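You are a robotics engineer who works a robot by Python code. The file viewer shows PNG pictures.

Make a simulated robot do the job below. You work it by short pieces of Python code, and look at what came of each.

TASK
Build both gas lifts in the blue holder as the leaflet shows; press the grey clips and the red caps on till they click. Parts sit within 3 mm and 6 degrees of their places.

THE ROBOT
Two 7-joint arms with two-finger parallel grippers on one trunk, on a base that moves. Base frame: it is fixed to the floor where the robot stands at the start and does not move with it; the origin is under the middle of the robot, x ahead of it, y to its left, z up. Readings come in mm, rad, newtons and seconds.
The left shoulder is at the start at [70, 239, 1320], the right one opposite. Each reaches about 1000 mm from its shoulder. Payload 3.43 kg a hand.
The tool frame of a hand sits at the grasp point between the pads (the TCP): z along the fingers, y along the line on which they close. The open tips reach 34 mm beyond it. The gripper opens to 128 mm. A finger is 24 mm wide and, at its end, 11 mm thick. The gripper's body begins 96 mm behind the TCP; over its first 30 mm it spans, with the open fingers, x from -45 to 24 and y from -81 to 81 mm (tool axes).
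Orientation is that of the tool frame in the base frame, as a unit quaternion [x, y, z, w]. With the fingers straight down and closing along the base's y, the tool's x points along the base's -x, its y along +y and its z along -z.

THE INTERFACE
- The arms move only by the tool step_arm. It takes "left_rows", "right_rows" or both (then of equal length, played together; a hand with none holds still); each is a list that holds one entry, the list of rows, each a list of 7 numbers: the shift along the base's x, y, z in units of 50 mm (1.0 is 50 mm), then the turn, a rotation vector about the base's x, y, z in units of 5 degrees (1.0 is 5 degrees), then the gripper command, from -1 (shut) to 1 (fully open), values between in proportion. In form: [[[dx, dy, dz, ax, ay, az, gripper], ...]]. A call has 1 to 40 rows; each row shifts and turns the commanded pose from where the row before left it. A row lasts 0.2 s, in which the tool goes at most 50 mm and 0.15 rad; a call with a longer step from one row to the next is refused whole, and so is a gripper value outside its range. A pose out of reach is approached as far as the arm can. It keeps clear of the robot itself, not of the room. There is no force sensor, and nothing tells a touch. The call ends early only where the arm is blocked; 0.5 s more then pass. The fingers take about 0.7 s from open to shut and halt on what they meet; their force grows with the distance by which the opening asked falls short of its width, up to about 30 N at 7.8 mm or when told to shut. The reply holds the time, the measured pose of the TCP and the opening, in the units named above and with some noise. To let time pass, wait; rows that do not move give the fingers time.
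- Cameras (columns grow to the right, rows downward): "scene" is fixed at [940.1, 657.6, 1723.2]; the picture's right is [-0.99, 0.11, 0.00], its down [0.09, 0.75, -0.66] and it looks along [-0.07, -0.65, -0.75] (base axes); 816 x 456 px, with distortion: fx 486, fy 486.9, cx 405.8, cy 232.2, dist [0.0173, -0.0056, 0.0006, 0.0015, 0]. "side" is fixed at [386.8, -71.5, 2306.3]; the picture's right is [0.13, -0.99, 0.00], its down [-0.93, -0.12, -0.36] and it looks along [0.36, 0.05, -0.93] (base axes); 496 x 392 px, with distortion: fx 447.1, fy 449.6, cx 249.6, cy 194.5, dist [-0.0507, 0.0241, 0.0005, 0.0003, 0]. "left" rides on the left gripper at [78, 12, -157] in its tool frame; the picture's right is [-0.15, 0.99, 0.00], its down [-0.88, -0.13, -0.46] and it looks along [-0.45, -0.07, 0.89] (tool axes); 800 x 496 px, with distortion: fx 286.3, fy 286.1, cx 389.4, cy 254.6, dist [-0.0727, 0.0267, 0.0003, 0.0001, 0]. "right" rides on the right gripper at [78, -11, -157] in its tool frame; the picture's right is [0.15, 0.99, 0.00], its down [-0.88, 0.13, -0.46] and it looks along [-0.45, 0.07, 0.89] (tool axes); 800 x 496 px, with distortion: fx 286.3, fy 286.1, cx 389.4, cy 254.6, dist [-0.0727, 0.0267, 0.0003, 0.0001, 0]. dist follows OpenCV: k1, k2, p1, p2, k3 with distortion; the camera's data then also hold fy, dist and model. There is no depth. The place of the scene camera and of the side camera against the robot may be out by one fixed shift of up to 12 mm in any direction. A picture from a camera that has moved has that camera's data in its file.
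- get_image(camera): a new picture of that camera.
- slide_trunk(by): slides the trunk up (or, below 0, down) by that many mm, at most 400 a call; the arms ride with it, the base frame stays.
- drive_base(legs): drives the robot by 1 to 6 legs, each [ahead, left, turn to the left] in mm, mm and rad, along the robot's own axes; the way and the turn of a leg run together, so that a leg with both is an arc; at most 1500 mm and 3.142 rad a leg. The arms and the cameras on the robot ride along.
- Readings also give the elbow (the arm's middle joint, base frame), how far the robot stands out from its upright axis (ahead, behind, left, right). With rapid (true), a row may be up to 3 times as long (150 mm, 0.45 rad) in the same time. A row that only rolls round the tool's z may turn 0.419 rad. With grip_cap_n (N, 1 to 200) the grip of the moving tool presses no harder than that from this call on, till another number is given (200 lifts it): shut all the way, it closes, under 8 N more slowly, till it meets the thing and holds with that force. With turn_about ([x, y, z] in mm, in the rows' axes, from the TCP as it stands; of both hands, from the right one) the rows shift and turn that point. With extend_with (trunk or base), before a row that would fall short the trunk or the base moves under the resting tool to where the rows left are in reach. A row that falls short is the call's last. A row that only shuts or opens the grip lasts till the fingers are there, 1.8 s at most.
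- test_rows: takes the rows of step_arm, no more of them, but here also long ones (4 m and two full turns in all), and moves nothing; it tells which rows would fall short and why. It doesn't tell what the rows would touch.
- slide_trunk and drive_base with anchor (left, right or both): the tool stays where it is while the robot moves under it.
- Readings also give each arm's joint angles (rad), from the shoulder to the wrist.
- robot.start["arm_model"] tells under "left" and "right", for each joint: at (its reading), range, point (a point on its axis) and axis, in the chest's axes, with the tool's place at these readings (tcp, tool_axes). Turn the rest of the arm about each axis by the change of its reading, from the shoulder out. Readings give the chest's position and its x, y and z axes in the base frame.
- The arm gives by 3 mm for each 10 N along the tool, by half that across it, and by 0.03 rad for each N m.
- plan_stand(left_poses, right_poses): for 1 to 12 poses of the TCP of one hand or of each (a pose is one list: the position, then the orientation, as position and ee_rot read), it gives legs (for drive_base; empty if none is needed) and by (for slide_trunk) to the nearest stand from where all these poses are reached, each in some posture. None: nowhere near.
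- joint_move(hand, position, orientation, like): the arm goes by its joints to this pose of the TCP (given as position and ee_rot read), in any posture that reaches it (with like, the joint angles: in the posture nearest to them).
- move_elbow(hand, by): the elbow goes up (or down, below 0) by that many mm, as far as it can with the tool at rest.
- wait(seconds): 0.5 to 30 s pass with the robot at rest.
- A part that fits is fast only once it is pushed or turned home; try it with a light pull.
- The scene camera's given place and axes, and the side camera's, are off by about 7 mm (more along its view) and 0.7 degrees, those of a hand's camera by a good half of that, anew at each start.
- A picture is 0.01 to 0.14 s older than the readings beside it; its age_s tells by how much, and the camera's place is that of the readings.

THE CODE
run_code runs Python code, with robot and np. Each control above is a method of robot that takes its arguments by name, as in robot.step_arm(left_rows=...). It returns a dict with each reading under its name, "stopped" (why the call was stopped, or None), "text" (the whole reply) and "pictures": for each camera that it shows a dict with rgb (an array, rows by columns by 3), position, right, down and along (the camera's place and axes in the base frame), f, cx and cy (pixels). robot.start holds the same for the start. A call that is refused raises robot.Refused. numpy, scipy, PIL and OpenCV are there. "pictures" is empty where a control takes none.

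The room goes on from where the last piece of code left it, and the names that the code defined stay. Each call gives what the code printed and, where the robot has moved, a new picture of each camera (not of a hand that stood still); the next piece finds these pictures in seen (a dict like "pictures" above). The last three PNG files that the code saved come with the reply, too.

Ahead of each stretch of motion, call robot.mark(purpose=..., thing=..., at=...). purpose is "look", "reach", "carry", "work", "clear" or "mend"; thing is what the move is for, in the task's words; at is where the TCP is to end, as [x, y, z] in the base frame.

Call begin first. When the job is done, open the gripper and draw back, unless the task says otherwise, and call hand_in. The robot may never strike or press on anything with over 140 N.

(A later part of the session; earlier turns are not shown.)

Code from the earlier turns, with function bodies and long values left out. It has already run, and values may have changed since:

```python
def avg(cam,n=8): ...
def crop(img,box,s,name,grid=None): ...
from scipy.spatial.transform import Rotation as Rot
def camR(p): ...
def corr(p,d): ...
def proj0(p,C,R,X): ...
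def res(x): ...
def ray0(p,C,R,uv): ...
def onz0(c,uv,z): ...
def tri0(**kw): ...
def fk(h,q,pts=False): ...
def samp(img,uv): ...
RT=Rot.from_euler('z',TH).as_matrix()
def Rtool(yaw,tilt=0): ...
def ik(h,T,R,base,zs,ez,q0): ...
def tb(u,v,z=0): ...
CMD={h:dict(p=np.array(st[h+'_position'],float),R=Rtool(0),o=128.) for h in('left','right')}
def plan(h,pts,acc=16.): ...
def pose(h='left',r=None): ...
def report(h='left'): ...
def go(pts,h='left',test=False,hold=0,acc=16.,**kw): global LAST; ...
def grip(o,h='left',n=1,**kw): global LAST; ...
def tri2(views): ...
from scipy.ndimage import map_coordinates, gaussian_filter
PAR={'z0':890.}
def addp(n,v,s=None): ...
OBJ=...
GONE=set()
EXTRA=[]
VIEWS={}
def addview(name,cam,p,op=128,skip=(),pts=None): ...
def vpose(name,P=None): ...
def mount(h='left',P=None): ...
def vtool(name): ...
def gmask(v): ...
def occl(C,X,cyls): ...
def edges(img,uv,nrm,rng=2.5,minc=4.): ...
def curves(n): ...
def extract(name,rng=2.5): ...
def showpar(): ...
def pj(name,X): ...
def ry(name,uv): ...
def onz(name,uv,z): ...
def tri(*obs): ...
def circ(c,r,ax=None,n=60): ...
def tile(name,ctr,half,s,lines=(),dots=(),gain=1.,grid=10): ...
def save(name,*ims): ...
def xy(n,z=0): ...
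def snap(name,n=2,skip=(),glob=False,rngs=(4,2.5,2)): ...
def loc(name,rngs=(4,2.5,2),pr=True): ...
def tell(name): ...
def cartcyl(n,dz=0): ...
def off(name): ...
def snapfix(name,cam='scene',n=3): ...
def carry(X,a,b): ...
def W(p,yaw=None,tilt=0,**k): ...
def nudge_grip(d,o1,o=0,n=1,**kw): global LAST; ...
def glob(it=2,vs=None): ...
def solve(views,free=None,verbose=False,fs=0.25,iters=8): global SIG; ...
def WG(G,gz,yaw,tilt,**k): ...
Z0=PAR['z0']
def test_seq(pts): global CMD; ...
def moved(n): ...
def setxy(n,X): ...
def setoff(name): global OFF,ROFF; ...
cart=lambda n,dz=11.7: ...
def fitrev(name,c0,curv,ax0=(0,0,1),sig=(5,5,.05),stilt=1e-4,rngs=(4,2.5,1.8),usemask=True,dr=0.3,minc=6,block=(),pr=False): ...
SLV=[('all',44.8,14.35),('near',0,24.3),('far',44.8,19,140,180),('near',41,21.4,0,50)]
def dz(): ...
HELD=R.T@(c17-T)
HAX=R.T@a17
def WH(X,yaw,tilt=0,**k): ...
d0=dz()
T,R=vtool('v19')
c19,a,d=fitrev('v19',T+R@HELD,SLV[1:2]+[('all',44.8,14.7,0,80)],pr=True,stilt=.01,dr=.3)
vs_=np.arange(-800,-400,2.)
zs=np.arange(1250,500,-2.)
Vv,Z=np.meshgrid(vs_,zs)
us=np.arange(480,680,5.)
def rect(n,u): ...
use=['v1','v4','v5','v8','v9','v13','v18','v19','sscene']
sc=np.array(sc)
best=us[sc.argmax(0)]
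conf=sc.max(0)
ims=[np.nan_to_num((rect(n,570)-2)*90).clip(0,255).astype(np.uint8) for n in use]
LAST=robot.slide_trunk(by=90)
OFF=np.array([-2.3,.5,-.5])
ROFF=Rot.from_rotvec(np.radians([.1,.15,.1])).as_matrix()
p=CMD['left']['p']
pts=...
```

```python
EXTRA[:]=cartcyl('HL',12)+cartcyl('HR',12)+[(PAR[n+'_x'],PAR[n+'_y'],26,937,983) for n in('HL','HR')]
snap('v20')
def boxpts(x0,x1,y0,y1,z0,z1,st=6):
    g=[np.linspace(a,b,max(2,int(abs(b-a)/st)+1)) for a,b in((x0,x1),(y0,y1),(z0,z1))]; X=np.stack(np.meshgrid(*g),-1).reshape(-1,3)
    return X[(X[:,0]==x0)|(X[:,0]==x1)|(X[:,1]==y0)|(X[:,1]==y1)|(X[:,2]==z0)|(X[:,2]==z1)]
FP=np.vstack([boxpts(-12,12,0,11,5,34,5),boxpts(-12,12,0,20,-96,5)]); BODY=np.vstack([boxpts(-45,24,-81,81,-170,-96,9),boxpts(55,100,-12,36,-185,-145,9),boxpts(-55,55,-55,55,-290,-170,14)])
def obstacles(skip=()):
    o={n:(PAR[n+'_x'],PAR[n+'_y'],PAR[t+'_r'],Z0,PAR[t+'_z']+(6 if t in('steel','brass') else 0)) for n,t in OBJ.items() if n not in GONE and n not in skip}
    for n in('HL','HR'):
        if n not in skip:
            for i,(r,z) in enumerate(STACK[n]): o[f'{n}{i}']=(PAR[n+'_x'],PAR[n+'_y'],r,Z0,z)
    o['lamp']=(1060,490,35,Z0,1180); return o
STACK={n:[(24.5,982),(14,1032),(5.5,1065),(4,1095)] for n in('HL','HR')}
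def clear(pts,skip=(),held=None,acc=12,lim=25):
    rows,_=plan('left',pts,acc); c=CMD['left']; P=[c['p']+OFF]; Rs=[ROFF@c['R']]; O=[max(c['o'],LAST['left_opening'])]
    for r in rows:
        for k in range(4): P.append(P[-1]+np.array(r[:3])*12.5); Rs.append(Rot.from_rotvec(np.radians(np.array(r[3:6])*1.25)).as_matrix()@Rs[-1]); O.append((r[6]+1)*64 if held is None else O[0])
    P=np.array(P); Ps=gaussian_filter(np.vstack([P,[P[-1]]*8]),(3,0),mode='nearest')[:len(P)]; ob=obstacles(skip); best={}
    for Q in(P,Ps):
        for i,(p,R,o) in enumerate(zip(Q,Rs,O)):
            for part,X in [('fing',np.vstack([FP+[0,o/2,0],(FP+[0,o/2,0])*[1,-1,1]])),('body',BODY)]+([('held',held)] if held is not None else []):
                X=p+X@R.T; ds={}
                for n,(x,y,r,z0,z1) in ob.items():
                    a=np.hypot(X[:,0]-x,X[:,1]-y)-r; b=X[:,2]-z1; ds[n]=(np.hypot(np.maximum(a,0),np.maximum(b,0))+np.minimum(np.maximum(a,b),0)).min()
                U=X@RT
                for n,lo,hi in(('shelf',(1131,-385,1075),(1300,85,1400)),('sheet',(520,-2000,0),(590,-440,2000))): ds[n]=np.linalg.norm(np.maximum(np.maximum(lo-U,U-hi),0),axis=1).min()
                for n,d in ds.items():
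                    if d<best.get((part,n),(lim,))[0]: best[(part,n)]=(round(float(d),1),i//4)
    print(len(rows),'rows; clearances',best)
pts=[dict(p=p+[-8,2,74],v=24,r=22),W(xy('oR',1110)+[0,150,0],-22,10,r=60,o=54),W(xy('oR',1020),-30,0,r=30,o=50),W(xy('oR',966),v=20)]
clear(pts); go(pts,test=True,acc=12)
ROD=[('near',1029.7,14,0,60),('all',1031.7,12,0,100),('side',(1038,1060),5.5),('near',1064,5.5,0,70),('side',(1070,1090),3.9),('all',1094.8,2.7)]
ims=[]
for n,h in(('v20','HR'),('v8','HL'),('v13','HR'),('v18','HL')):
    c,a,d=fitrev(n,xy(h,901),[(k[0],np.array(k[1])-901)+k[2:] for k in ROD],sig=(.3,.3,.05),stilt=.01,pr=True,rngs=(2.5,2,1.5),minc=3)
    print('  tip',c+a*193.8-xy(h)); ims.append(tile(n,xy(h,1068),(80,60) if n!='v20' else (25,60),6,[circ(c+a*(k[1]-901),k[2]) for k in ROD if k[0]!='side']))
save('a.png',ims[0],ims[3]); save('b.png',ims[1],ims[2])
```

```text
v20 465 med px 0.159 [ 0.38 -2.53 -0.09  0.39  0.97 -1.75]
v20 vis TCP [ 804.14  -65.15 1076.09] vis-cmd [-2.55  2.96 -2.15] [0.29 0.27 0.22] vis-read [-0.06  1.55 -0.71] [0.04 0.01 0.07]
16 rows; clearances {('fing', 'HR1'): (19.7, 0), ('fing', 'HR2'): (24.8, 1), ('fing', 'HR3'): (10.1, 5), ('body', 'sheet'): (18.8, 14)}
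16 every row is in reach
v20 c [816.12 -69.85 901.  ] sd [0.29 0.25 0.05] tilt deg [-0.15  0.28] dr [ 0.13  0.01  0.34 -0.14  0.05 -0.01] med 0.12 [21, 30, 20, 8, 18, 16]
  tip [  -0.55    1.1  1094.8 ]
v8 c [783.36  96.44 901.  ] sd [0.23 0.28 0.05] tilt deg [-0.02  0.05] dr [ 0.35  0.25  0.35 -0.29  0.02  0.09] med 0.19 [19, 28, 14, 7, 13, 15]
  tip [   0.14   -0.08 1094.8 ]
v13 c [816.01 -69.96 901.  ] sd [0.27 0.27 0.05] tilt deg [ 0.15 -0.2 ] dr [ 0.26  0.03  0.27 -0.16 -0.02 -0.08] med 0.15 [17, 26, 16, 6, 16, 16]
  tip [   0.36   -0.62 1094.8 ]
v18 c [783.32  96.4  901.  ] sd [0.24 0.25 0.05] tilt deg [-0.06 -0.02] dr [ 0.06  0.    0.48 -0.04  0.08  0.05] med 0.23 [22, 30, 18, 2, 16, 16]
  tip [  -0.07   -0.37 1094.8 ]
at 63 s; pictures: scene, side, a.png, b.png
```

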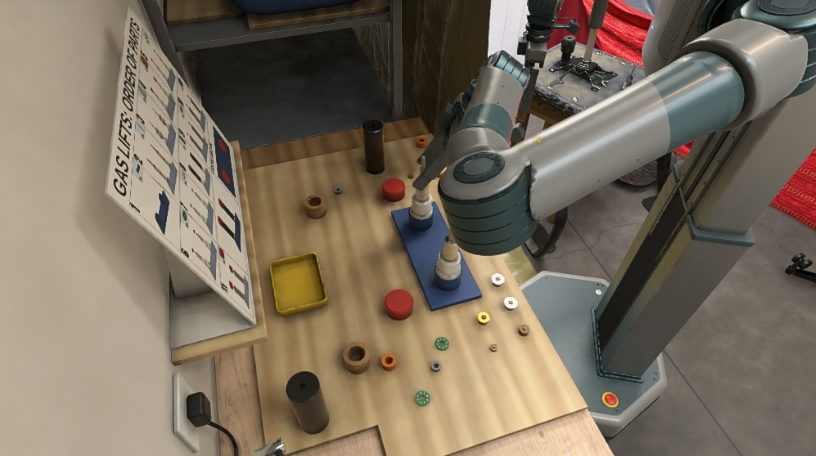

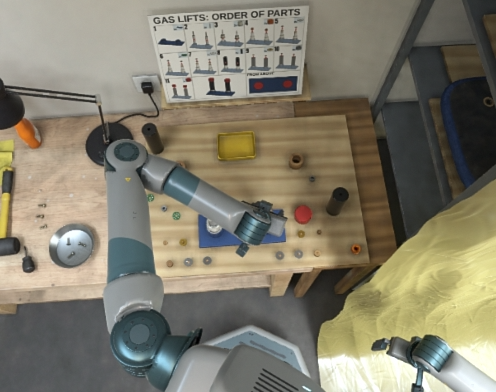

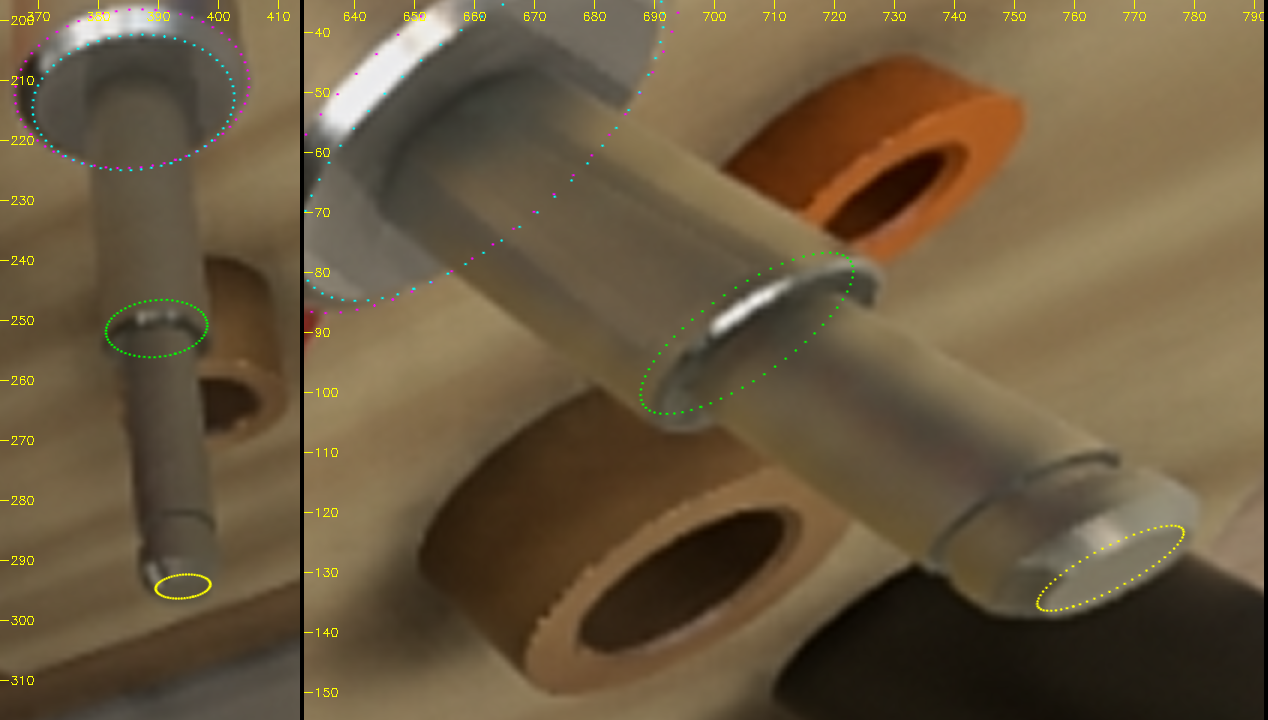

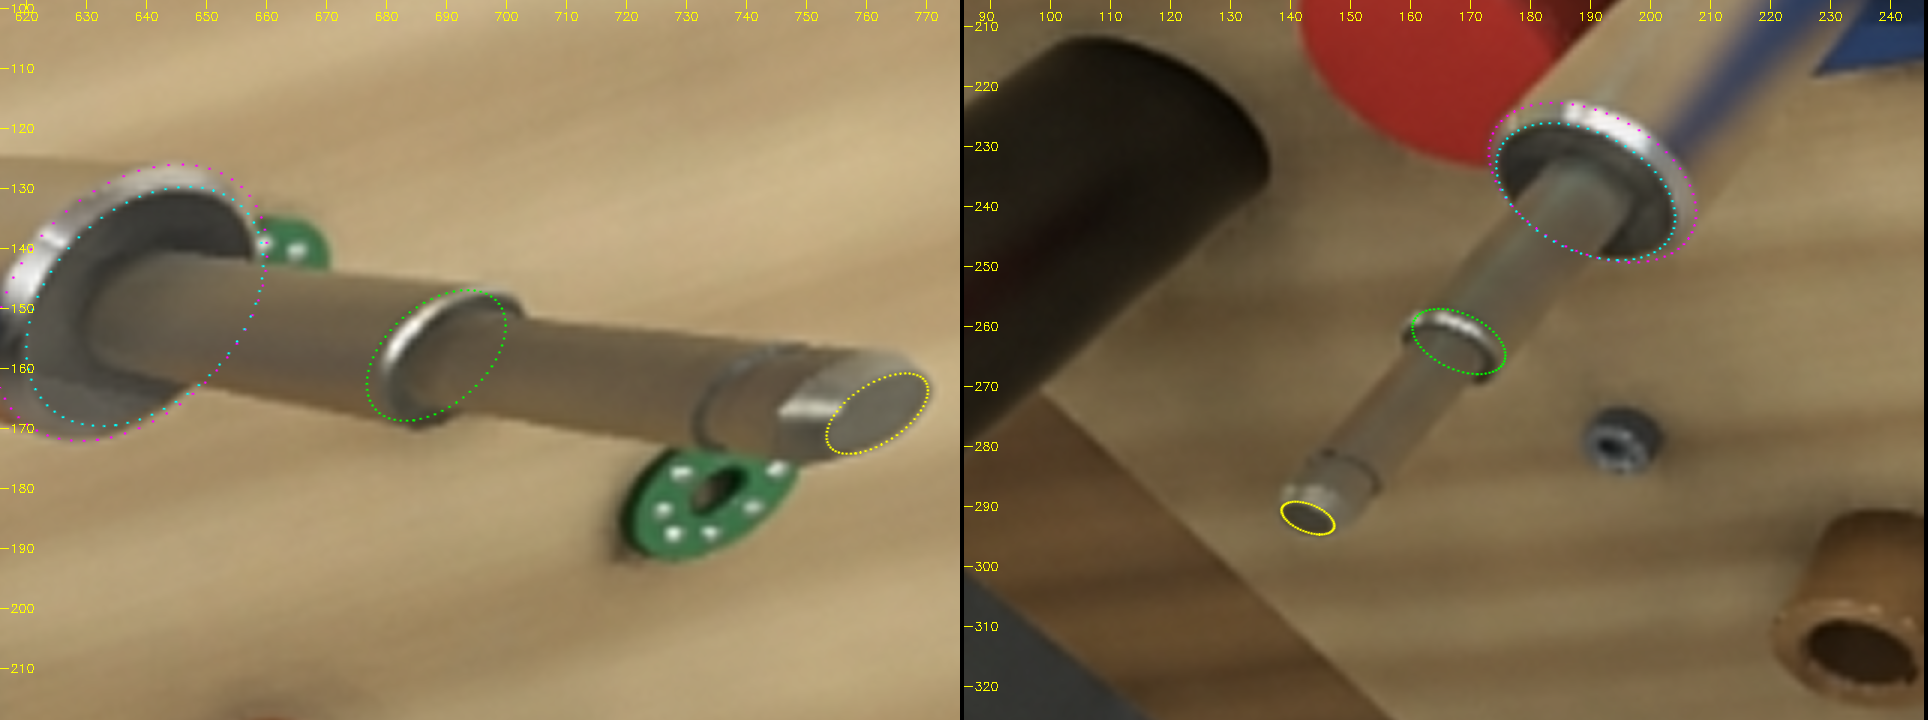

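```python
STACK={n:[(24.5,982),(14,1032),(6,1065.5),(4,1095)] for n in('HL','HR')}
robot.mark(purpose='reach',thing='orange bumper for the right lift',at=[776,-357,926])
pts=[dict(p=p+[-12,3,86],v=24,r=22),W(xy('oR',1125)+[0,150,0],-25,10,r=60,o=54),W(xy('oR',1025),-36,0,r=30,o=50,v=36),W(xy('oR',964),v=20)]
clear(pts); go(pts,acc=12)
snap('v21')
ORG=[('all',16.5,6.35),('far',16.5,13.4),('near',0,13.4),('side',(2,14),13.4)]
c,a,d=fitrev('v21',xy('oR',Z0),ORG,pr=True); T,R=vtool('v21'); print(c-T)
save('a.png',tile('v21',(390,215),(70,55),8,dots=d))
```

```text
18 rows; clearances {('fing', 'HR1'): (19.7, 0), ('fing', 'HR2'): (24.2, 1), ('fing', 'HR3'): (21.9, 6), ('body', 'sheet'): (20.8, 12)}
t 66.9 stop None pos [ 775.4 -356.7  963.9] err [-2.82  0.97 -0.6 ] rot err deg [-0.04  0.08  0.24] open 50.6 q [1.246, -0.033, -1.684, 1.297, -1.862, 1.386, -2.105] elb [771.5, -18.3, 1269.3] chest [267.3, -73.4, 1410.2]
v21 402 med px 0.200 [ 2.46  0.66  0.24  2.56 -0.63 -1.37]
v21 vis TCP [ 777.7  -354.49  964.4 ] vis-cmd [-0.52  3.18 -0.1 ] [-0.05  0.19  0.18] vis-read [2.3  2.21 0.5 ] [-0.    0.11 -0.07]
v21 c [ 775.84 -357.14  889.52] sd [0.09 0.11 0.05] tilt deg [0. 0.] dr [ 0.1   0.25 -0.03 -0.28] med 0.16 [40, 47, 38, 8]
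[ -1.87  -2.65 -74.88]
at 67 s; pictures: scene, left, side, a.png
```

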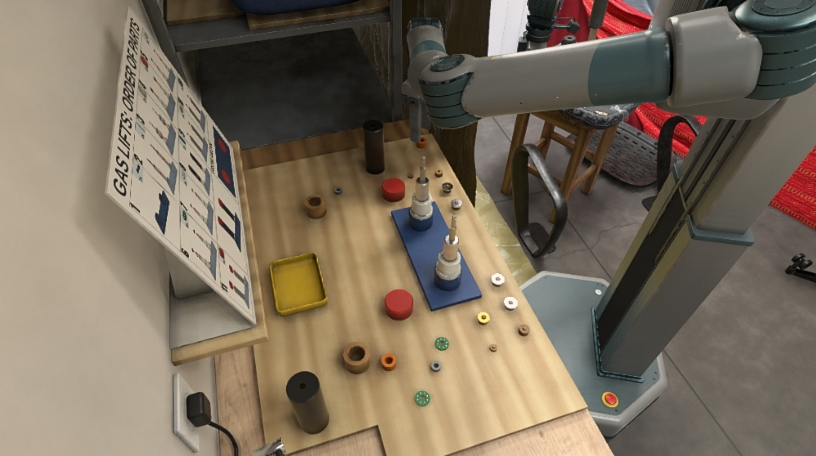

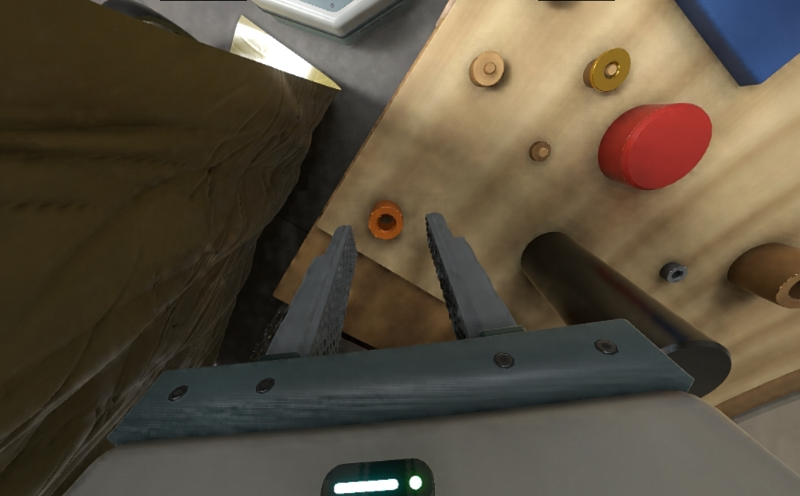

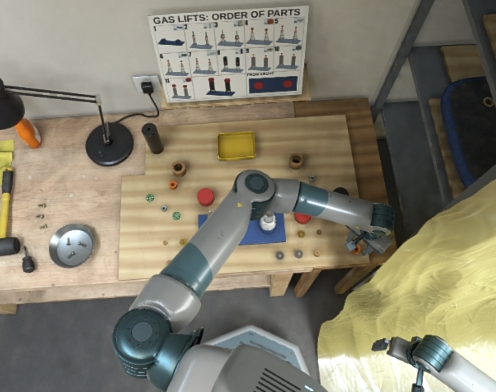

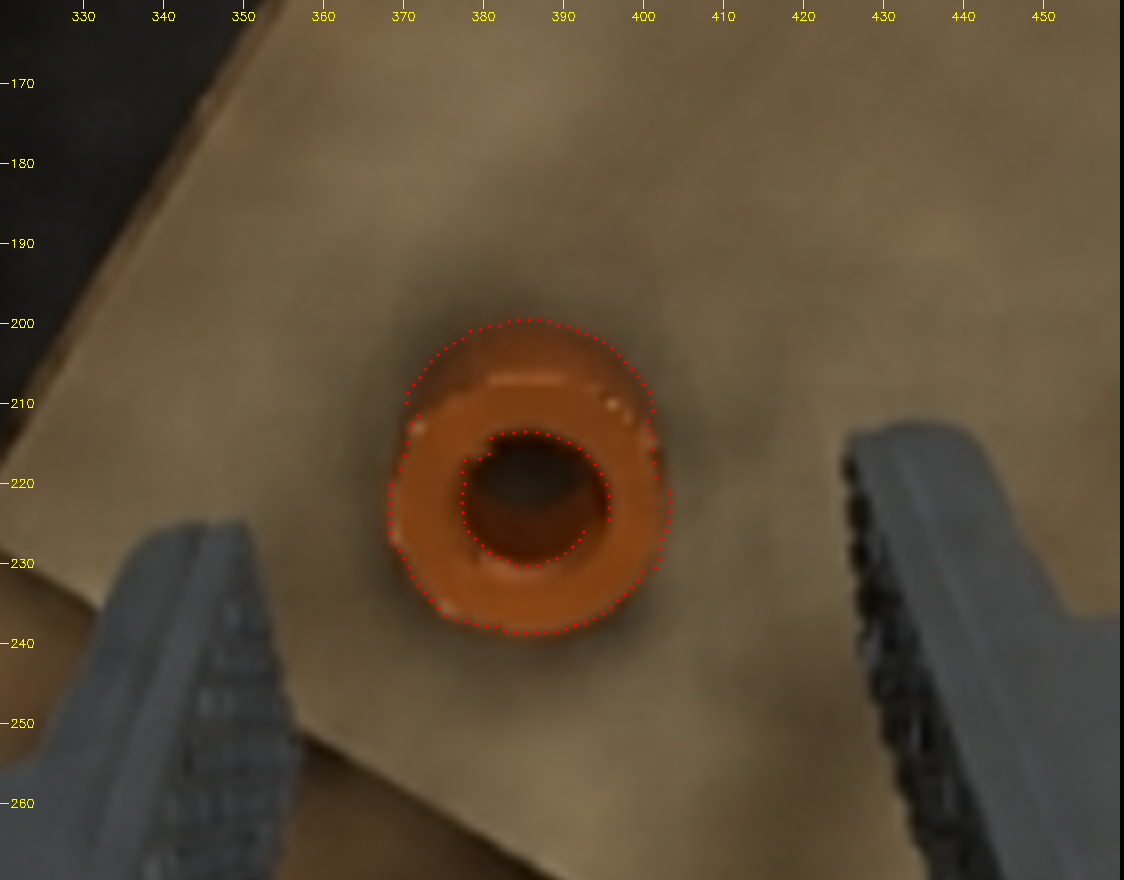

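```python
VN=[21]
def nsnap(**k):
    VN[0]+=1; n=f'v{VN[0]}'; snap(n,**k); return n
def pick(obj,view,c,tip,o,curv,cap=None,fwd=0,v=12):
    """from the hover of `view`: tips end `tip` mm above the part's underside c"""
    global HELD,HAX,VP
    T,R=vtool(view); d=c+[0,0,tip+34]-T-fwd*R[:,0]; p=CMD['left']['p']
    go([dict(p=p+[d[0],d[1],d[2]*.4],v=v,r=6,o=o),dict(p=p+d,v=v)],acc=8)
    n=nsnap(rngs=(3,2)); c1,a,_=fitrev(n,c,curv); T,R=vtool(n); g=R.T@(c1-T); print('part in tool before closing',g)
    if abs(g[1])>2.5 or abs(g[0]-fwd)>4 or abs(g[2]-34-tip)>2: raise RuntimeError('check')
    grip(0,**({'grip_cap_n':cap} if cap else {}))
    return held(obj,g,curv,c[2])
def held(obj,g,curv,z):
    global HELD,HAX,VP
    GONE.add(obj); VP=nsnap(rngs=(3,2)); T,R=vtool(VP); c0=T+R@[g[0],0,g[2]]; c0[2]=z
    c1,a,d=fitrev(VP,c0,curv,pr=True); HELD=R.T@(c1-T); HAX=R.T@a; print('HELD',HELD)
    save('a.png',tile(VP,(390,230),(50,45),10,dots=d,gain=1.3))
pick('oR','v21',c,3.5,40,ORG)
```

```text
t 68.3 stop None pos [ 774.8 -358.7  927. ] err [-1.56  1.62 -0.12] rot err deg [ 0.1   0.15 -0.01] open 39.4 q [1.197, -0.061, -1.714, 1.215, -1.888, 1.335, -2.142] elb [758.8, -28.6, 1252.5] chest [267.2, -73.5, 1410.2]
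v22 350 med px 0.187 [ 2.2   0.54  1.24  2.11  0.83 -0.15]
v22 vis TCP [ 776.66 -358.02  926.07] vis-cmd [ 0.3   2.3  -1.06] [0.08 0.24 0.14] vis-read [ 1.86  0.68 -0.93] [-0.02  0.09  0.15]
part in tool before closing [ 1.17  0.31 36.55]
t 68.8 stop None pos [ 774.9 -358.7  926.9] err [-1.46  1.62 -0.22] rot err deg [ 0.24  0.22 -0.01] open 24.6 q [1.197, -0.063, -1.714, 1.211, -1.888, 1.335, -2.143] elb [759.4, -29.2, 1253.4] chest [267.2, -73.3, 1410.2]
v23 267 med px 0.204 [ 2.19  0.71  1.06  1.67  0.23 -0.85]
v23 vis TCP [ 776.73 -358.17  926.24] vis-cmd [ 0.37  2.15 -0.88] [0.11 0.28 0.16] vis-read [ 1.83  0.53 -0.66] [-0.14  0.05  0.17]
v23 c [ 775.67 -357.41  889.52] sd [0.09 0.12 0.05] tilt deg [-0.  0.] dr [ 0.14  0.51 -0.06  0.  ] med 0.09 [49, 23, 25]
HELD [ 1.23  0.04 36.73]
at 69 s; pictures: scene, left, side, a.png
```

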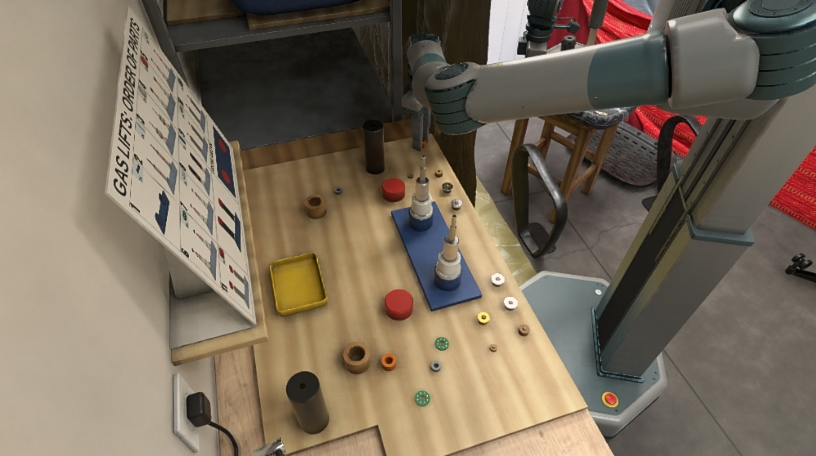

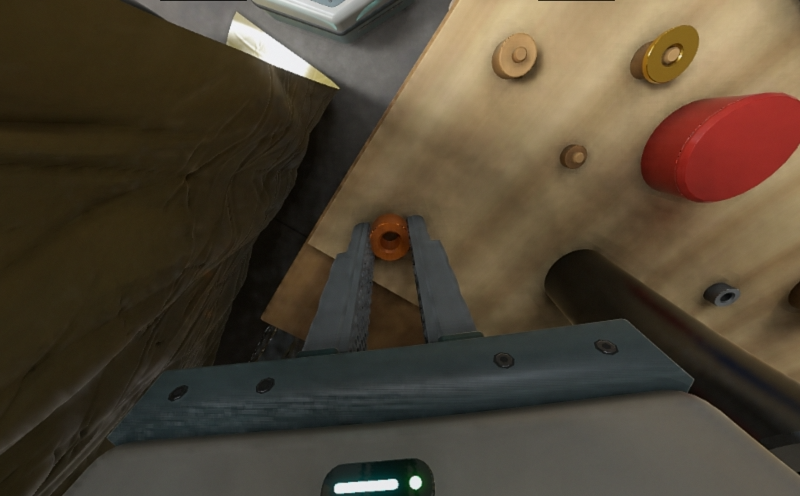

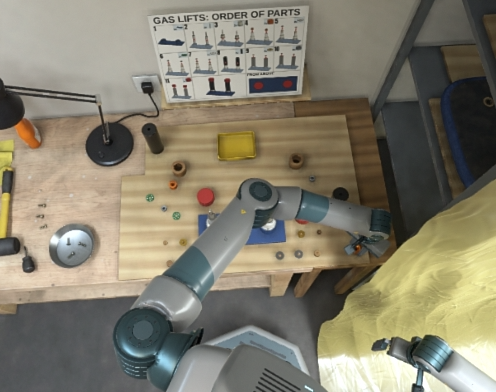

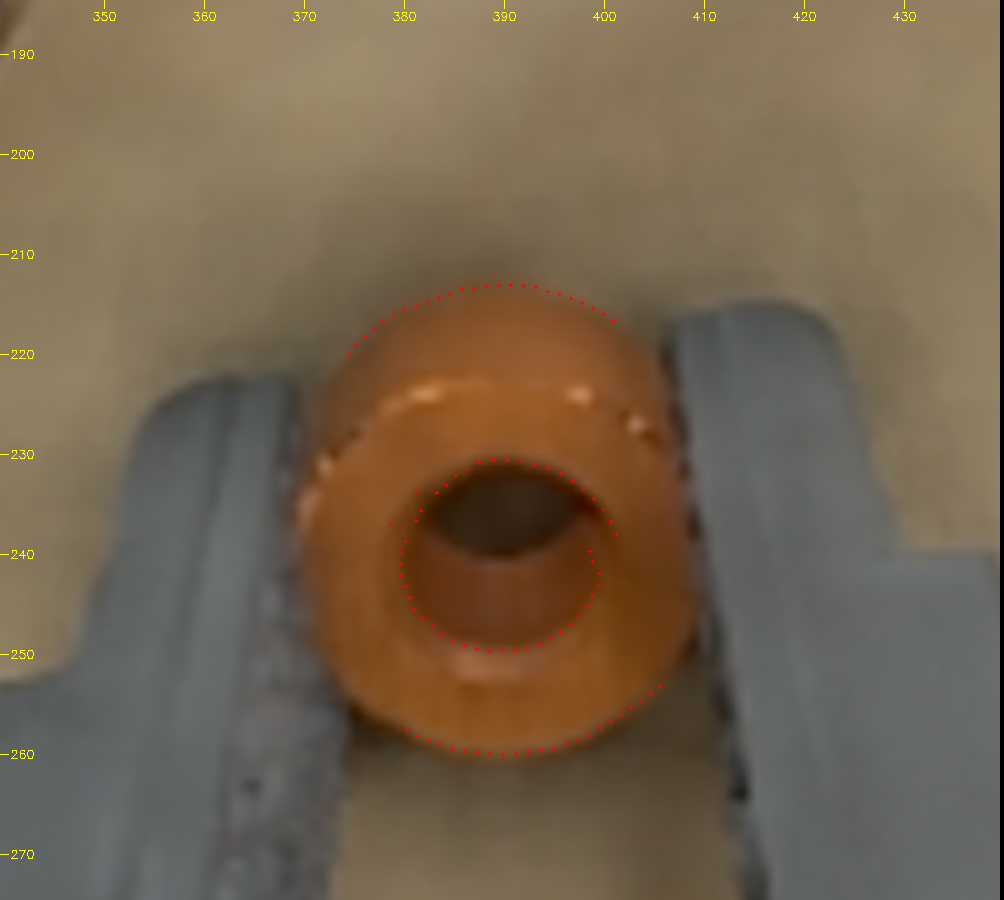

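```python
TIPZ=1094.8
OFFS={'HR':np.array([-2.0,2.0,-1.0]),'HL':np.array([-3.0,1.2,-.6])}
ROFFS={'HR':np.array([.1,.1,.15]),'HL':np.array([.0,.15,.25])}
def useoff(h):
    global OFF,ROFF
    OFF=OFFS[h].copy(); ROFF=Rot.from_rotvec(np.radians(ROFFS[h])).as_matrix()
def heldpts(r,hh): return HELD+np.vstack([circ([0,0,-z],r,n=16) for z in np.linspace(0,hh,max(2,int(hh/8)))])
def rodfit(n,h,curv=None,block=(),pr=True):
    c,a,d=fitrev(n,xy(h,901),[(k[0],np.array(k[1])-901)+k[2:] for k in (curv or ROD)],sig=(.3,.3,.05),stilt=.01,pr=pr,rngs=(2.5,2,1.5),minc=3,block=block,dr=.15)
    return c+a*(TIPZ-901),d,c,a
ROD=[('near',1029.7,14.15,0,60),('all',1031.7,12.05,0,100),('side',(1038,1060),5.9),('near',1064.7,5.9,0,70),('side',(1070,1090),3.95),('all',1094.8,2.7)]
robot.mark(purpose='carry',thing='orange bumper onto the right rod',at=[817,-70,1069])
p=CMD['left']['p']; useoff('HR')
pts=[dict(p=p+[0,3,60],v=25,r=35),WH(xy('HR',1128)+[-10,-75,0],-15,r=40),WH(xy('HR',1128),-15,v=24,r=14),WH(xy('HR',1100),v=14,yaw=-15)]
clear(pts,held=heldpts(13.5,16.5)); go(pts,acc=12)
n=nsnap(); T,R=vtool(n); c,a,d=fitrev(n,T+R@HELD,ORG,pr=True); print('held now',R.T@(c-T),'part-socket',c-xy('HR'))
tip,d2,rc,ra=rodfit(n,'HR',ROD[:3],block=[(c[0],c[1],14.5,c[2],c[2]+17)]); print('tip',tip-xy('HR'),'part-tip',c-tip)
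save('a.png',tile(n,(390,220),(50,55),10,[circ(rc+ra*(k[1]-901),k[2]) for k in ROD if k[0]!='side'],dots=np.vstack([d,d2]),gain=1.2))
```

```text
16 rows; clearances {('body', 'sheet'): (22.5, 0), ('held', 'HR3'): (10.7, 16), ('fing', 'HR3'): (11.3, 16)}
t 72.6 stop None pos [ 818.4  -70.9 1138.3] err [-0.94  1.45  0.57] rot err deg [ 0.15  0.44 -0.14] open 24.6 q [1.452, 0.67, -1.518, 2.023, -1.665, 1.59, -1.772] elb [804.6, 268.3, 1370.7] chest [266.6, -73.2, 1410.5]
v24 480 med px 0.141 [ 0.64 -0.92  0.07 -1.1  -0.24 -0.57]
v24 vis TCP [ 819.04  -69.71 1136.96] vis-cmd [-0.3   2.65 -0.77] [ 0.14  0.13 -0.11] vis-read [ 0.64  1.19 -1.34] [-0.01 -0.31  0.02]
v24 c [ 817.87  -69.38 1100.23] sd [0.08 0.07 0.05] tilt deg [-0.  0.] dr [0.09 0.5  0.03 0.  ] med 0.07 [47, 23, 24]
held now [ 1.19 -0.01 36.72] part-socket [   1.71    0.61 1100.23]
v24 c [816.16 -69.94 901.  ] sd [0.29 0.29 0.05] tilt deg [-0.09  0.35] dr [-0.04 -0.02  0.01] med 0.11 [17, 17, 6]
tip [  -0.31    1.25 1094.8 ] part-tip [ 2.02 -0.64  5.44]
at 73 s; pictures: scene, left, side, a.png
```

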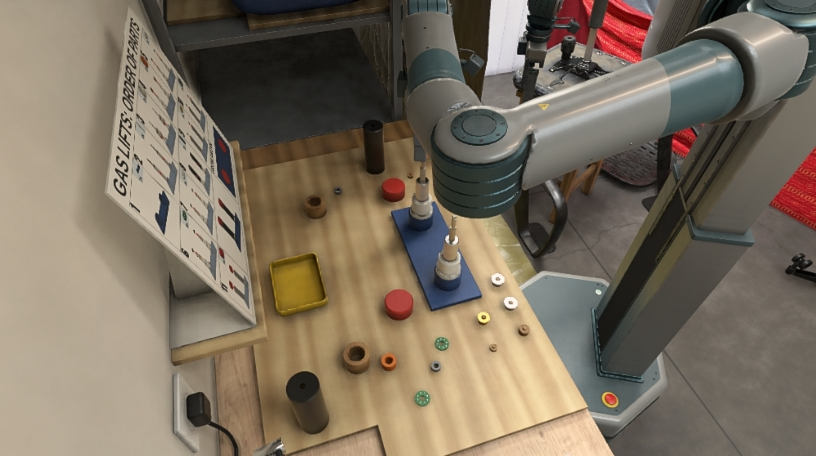

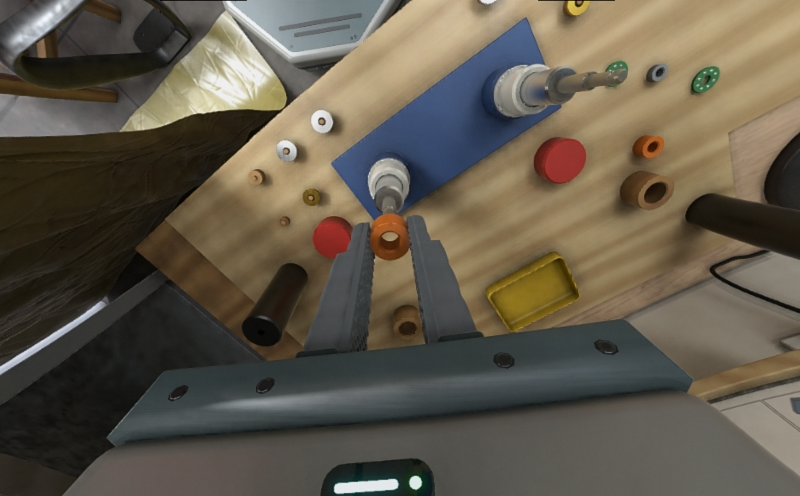

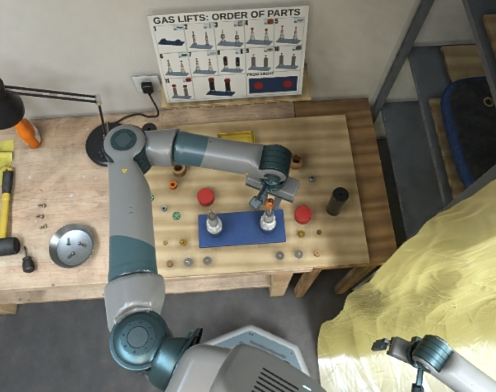

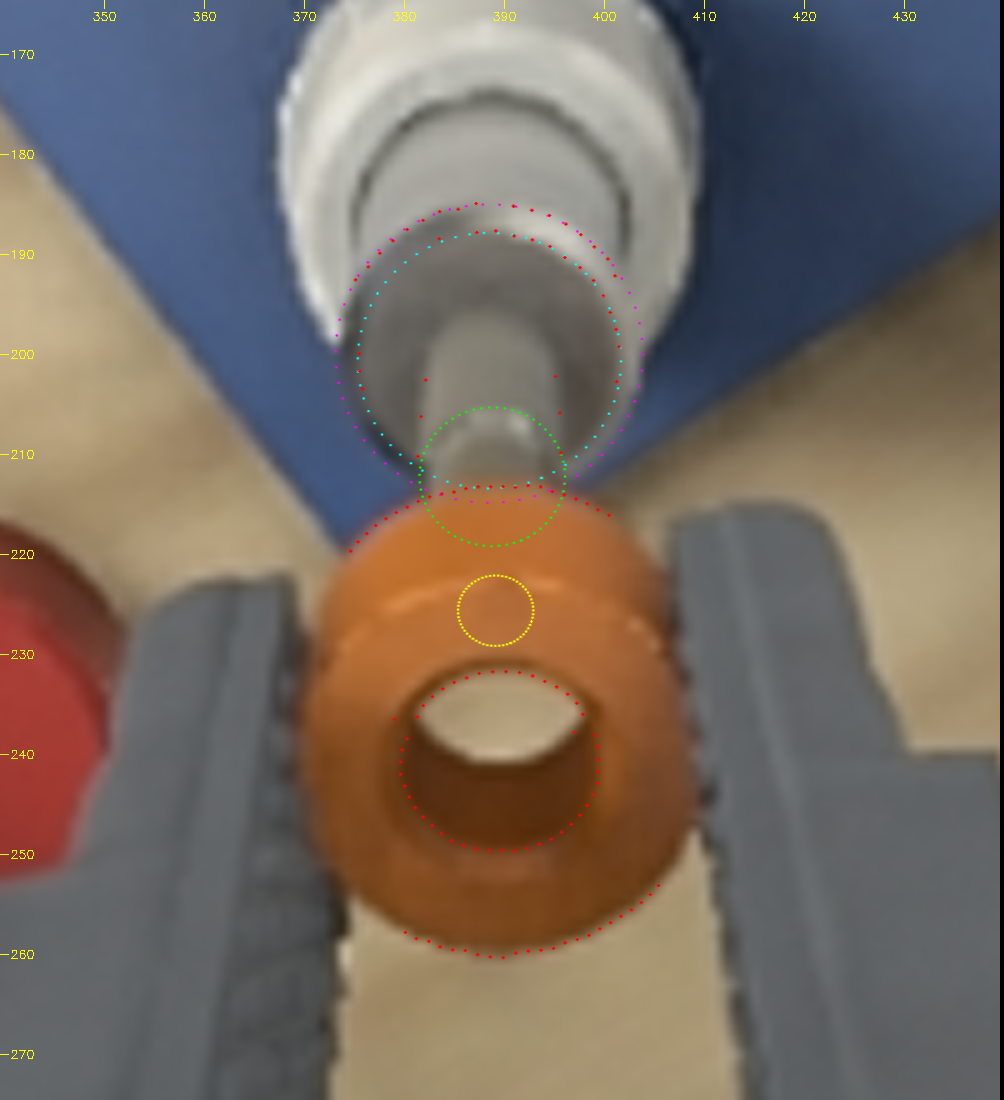

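```python
def down(dxy,dzz,v=10,z1=3.):
    p=CMD['left']['p']; d=np.r_[dxy[:2],0]; pts=[]
    if np.linalg.norm(d)>.3 and dzz>z1+1: pts.append(dict(p=p+d+[0,0,-z1],v=4,r=1))
    go(pts+[dict(p=p+d+[0,0,-dzz],v=v)],acc=7)
down((tip-c)[:2],28.)
n=nsnap(); T,R=vtool(n); c,a,d=fitrev(n,T+R@HELD,ORG[1:]+[('all',16.5,6.45,0,60)],pr=True); print('held now',R.T@(c-T),'part-socket',c-xy('HR'))
tip,d2,rc,ra=rodfit(n,'HR',ROD[:2]+ROD[-1:]); print('tip',tip-xy('HR'),'part-axis',c-rc-ra*(c[2]-901))
save('a.png',tile(n,(390,225),(50,50),10,[circ(rc+ra*(k[1]-901),k[2]) for k in ROD if k[0]!='side'],dots=np.vstack([d,d2]),gain=1.2))
```

```text
t 74.0 stop None pos [ 813.1  -69.9 1110. ] err [-4.22  1.82  0.27] rot err deg [ 0.15  0.44 -0.14] open 24.6 q [1.408, 0.672, -1.539, 2.03, -1.716, 1.564, -1.763] elb [802.1, 271.6, 1357.6] chest [266.8, -73.3, 1410.5]
v25 449 med px 0.128 [ 0.66  0.51  1.64 -1.22  0.61 -0.9 ]
v25 vis TCP [ 813.75  -68.66 1110.9 ] vis-cmd [-3.57  3.06  1.17] [ 0.06  0.09 -0.15] vis-read [0.65 1.24 0.9 ] [-0.09 -0.35 -0.01]
v25 c [ 812.49  -68.45 1074.18] sd [0.19 0.13 0.05] tilt deg [-0.  0.] dr [ 0.56 -0.05  0.    0.75] med 0.1 [23, 24, 18]
held now [ 1.28 -0.11 36.72] part-socket [  -3.67    1.55 1074.18]
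v25 c [816.12 -69.88 901.  ] sd [0.27 0.27 0.05] tilt deg [-0.2   0.45] dr [ 0.   -0.01  0.09] med 0.09 [18, 20, 14]
tip [  -0.72    1.63 1094.79] part-axis [-3.03  0.08  0.01]
at 74 s; pictures: scene, left, side, a.png
```

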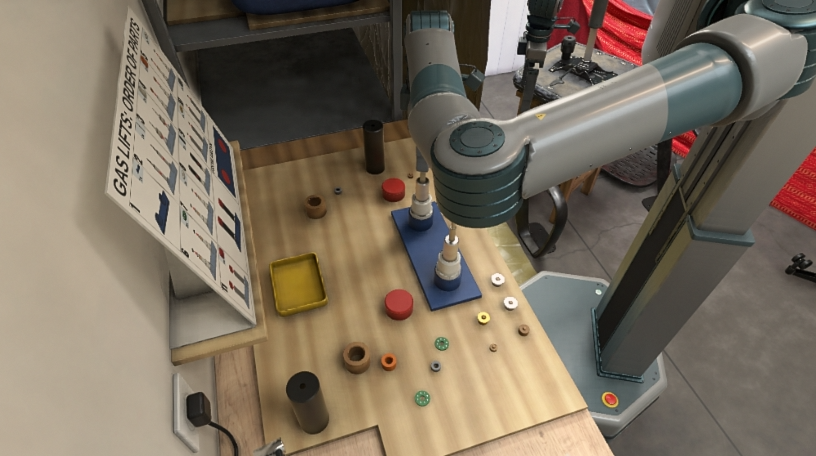

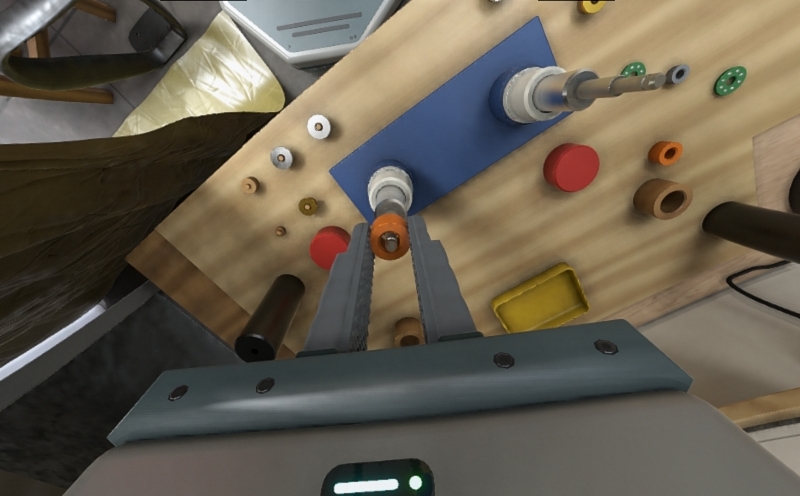

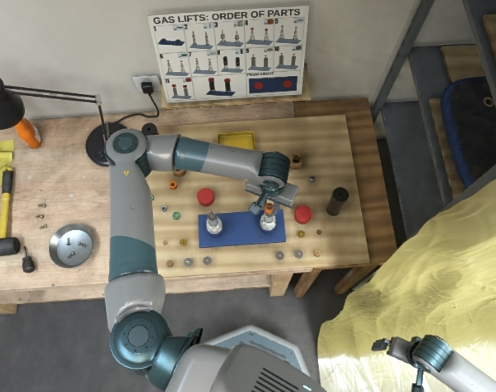

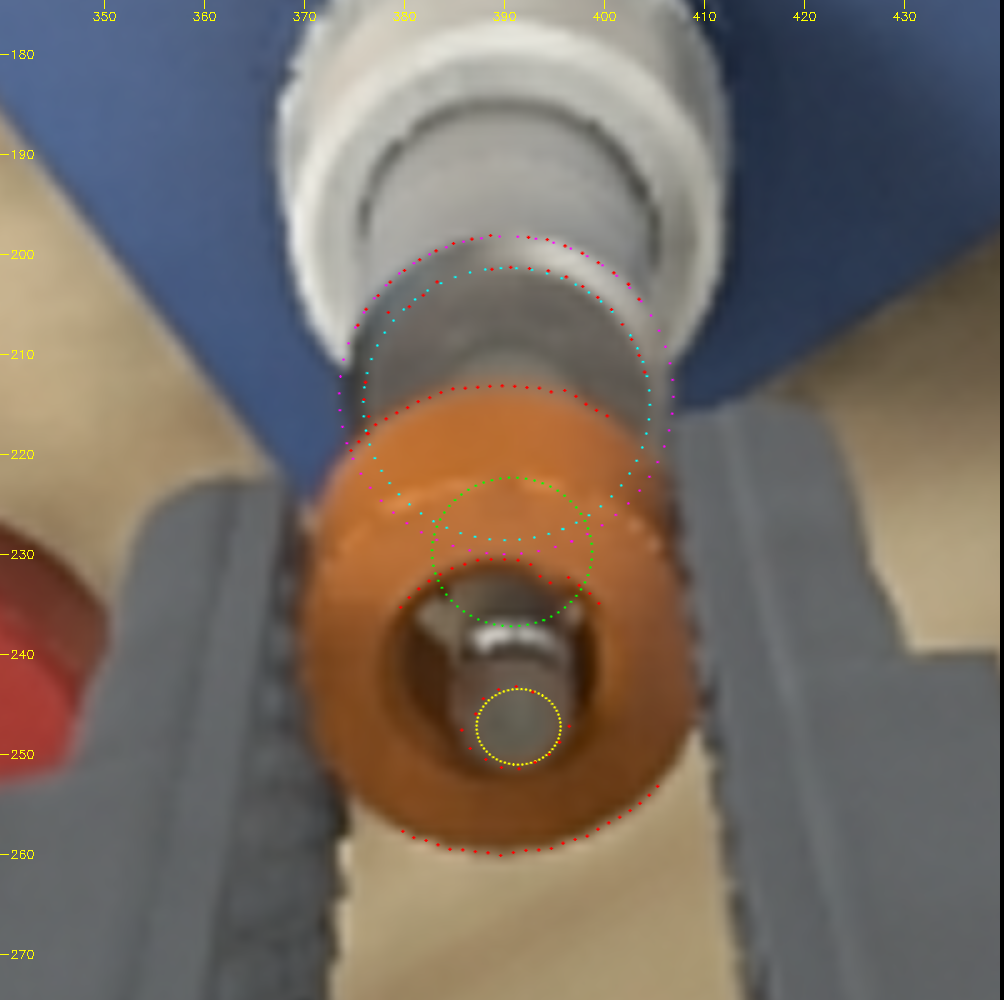

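```python
down(np.array([3.0,-.3]),5.,z1=9)
def org_check(h):
    n=nsnap(); T,R=vtool(n); c,a,d=fitrev(n,T+R@HELD,ORG[1:]+[('all',16.5,6.9,0,60)],pr=True); print('held now',R.T@(c-T),'part-socket',c-xy(h))
    tip,d2,rc,ra=rodfit(n,h,ROD[:2]+ROD[-1:]); e=c-rc-ra*(c[2]-901); print('tip',tip-xy(h),'part-axis',e)
    save('a.png',tile(n,(390,230),(50,50),10,[circ(rc+ra*(k[1]-901),k[2]) for k in ROD if k[0]!='side'],dots=np.vstack([d,d2]),gain=1.2)); return c,e
c,e=org_check('HR')
```

```text
t 74.7 stop None pos [ 817.2  -70.7 1105.4] err [-3.12  1.32  0.67] rot err deg [ 0.15  0.44 -0.14] open 24.6 q [1.401, 0.67, -1.543, 2.014, -1.723, 1.557, -1.775] elb [802.7, 270.0, 1353.3] chest [266.8, -73.3, 1410.5]
v26 437 med px 0.121 [ 0.36  0.36  0.23 -1.69  1.22 -1.29]
v26 vis TCP [ 817.9   -68.9  1105.33] vis-cmd [-2.43  3.11  0.6 ] [ 0.15  0.18 -0.09] vis-read [ 0.7   1.8  -0.07] [ 0.   -0.26  0.05]
v26 c [ 816.74  -68.74 1068.61] sd [0.19 0.13 0.05] tilt deg [-0. -0.] dr [0.42 0.07 0.   0.43] med 0.08 [23, 24, 18]
held now [ 1.1  -0.16 36.72] part-socket [   0.58    1.26 1068.61]
v26 c [816.11 -69.85 901.  ] sd [0.27 0.26 0.05] tilt deg [-0.02  0.33] dr [0.04 0.   0.14] med 0.12 [19, 23, 15]
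tip [  -0.1     1.27 1094.8 ] part-axis [0.68 0.14 0.  ]
at 75 s; pictures: scene, left, side, a.png
```

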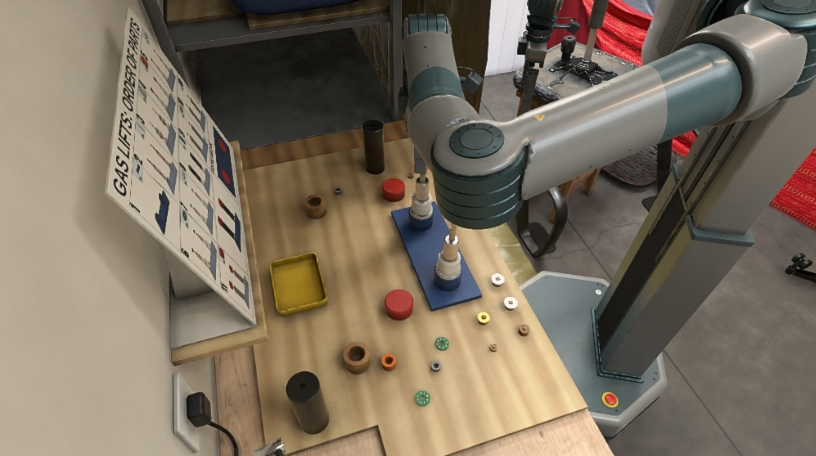

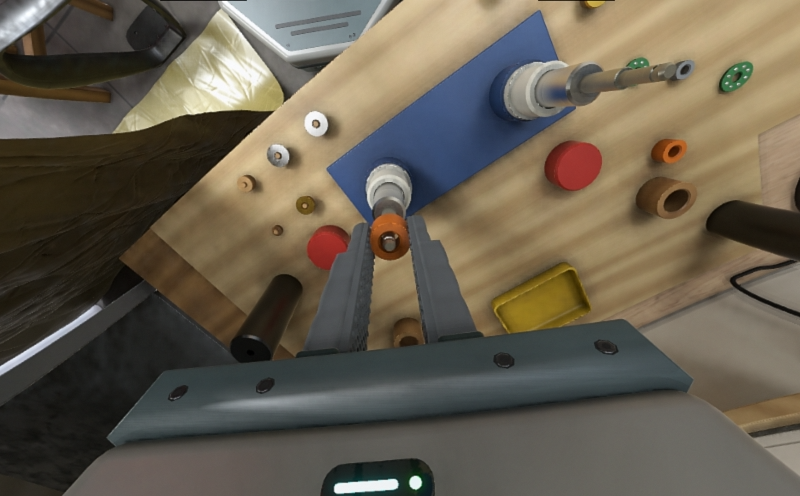

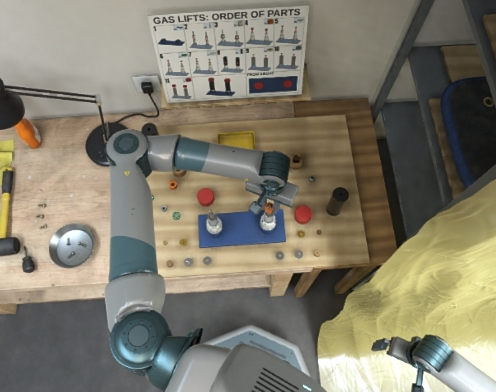

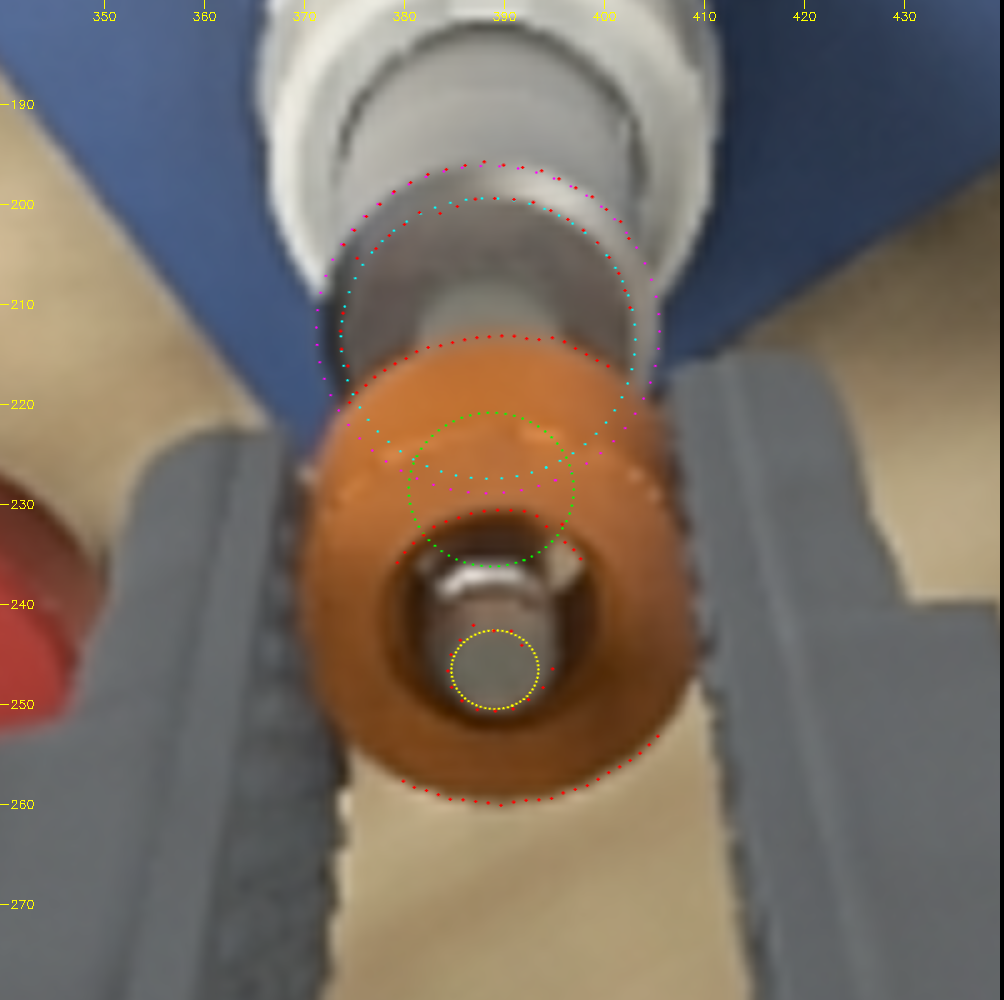

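```python
d0=dz(); down(np.array([-.3,0]),11.,v=6,z1=99)
if dz()-d0<2.5: down(np.zeros(2),25.,v=10)
n=nsnap(); T,R=vtool(n); c,a,d=fitrev(n,T+R@HELD,ORG[2:3]+[('all',16.5,6.9,0,60)],pr=True); print(c-xy('HR'))
save('a.png',tile(n,(390,235),(50,55),9,dots=d,gain=1.2))
```

```text
t 75.6 stop None pos [ 817.1  -71.2 1101.2] err [-2.92  0.82  7.47] rot err deg [ 0.24  0.31 -0.14] open 24.6 q [1.395, 0.663, -1.546, 2.004, -1.731, 1.553, -1.78] elb [804.3, 265.4, 1348.5] chest [264.3, -73.0, 1411.1]
v27 430 med px 0.128 [ 0.98 -0.45  0.22 -0.71 -0.44  1.2 ]
v27 vis TCP [ 817.65  -70.67 1101.52] vis-cmd [-2.37  1.35  7.8 ] [ 0.2   0.12 -0.14] vis-read [0.55 0.53 0.32] [-0.05 -0.19  0.  ]
v27 c [ 816.29  -70.35 1064.8 ] sd [0.22 0.15 0.05] tilt deg [-0. -0.] dr [-0.15  0.24] med 0.11 [25, 18]
[   0.12   -0.36 1064.8 ]
at 76 s; pictures: scene, left, side, a.png
```

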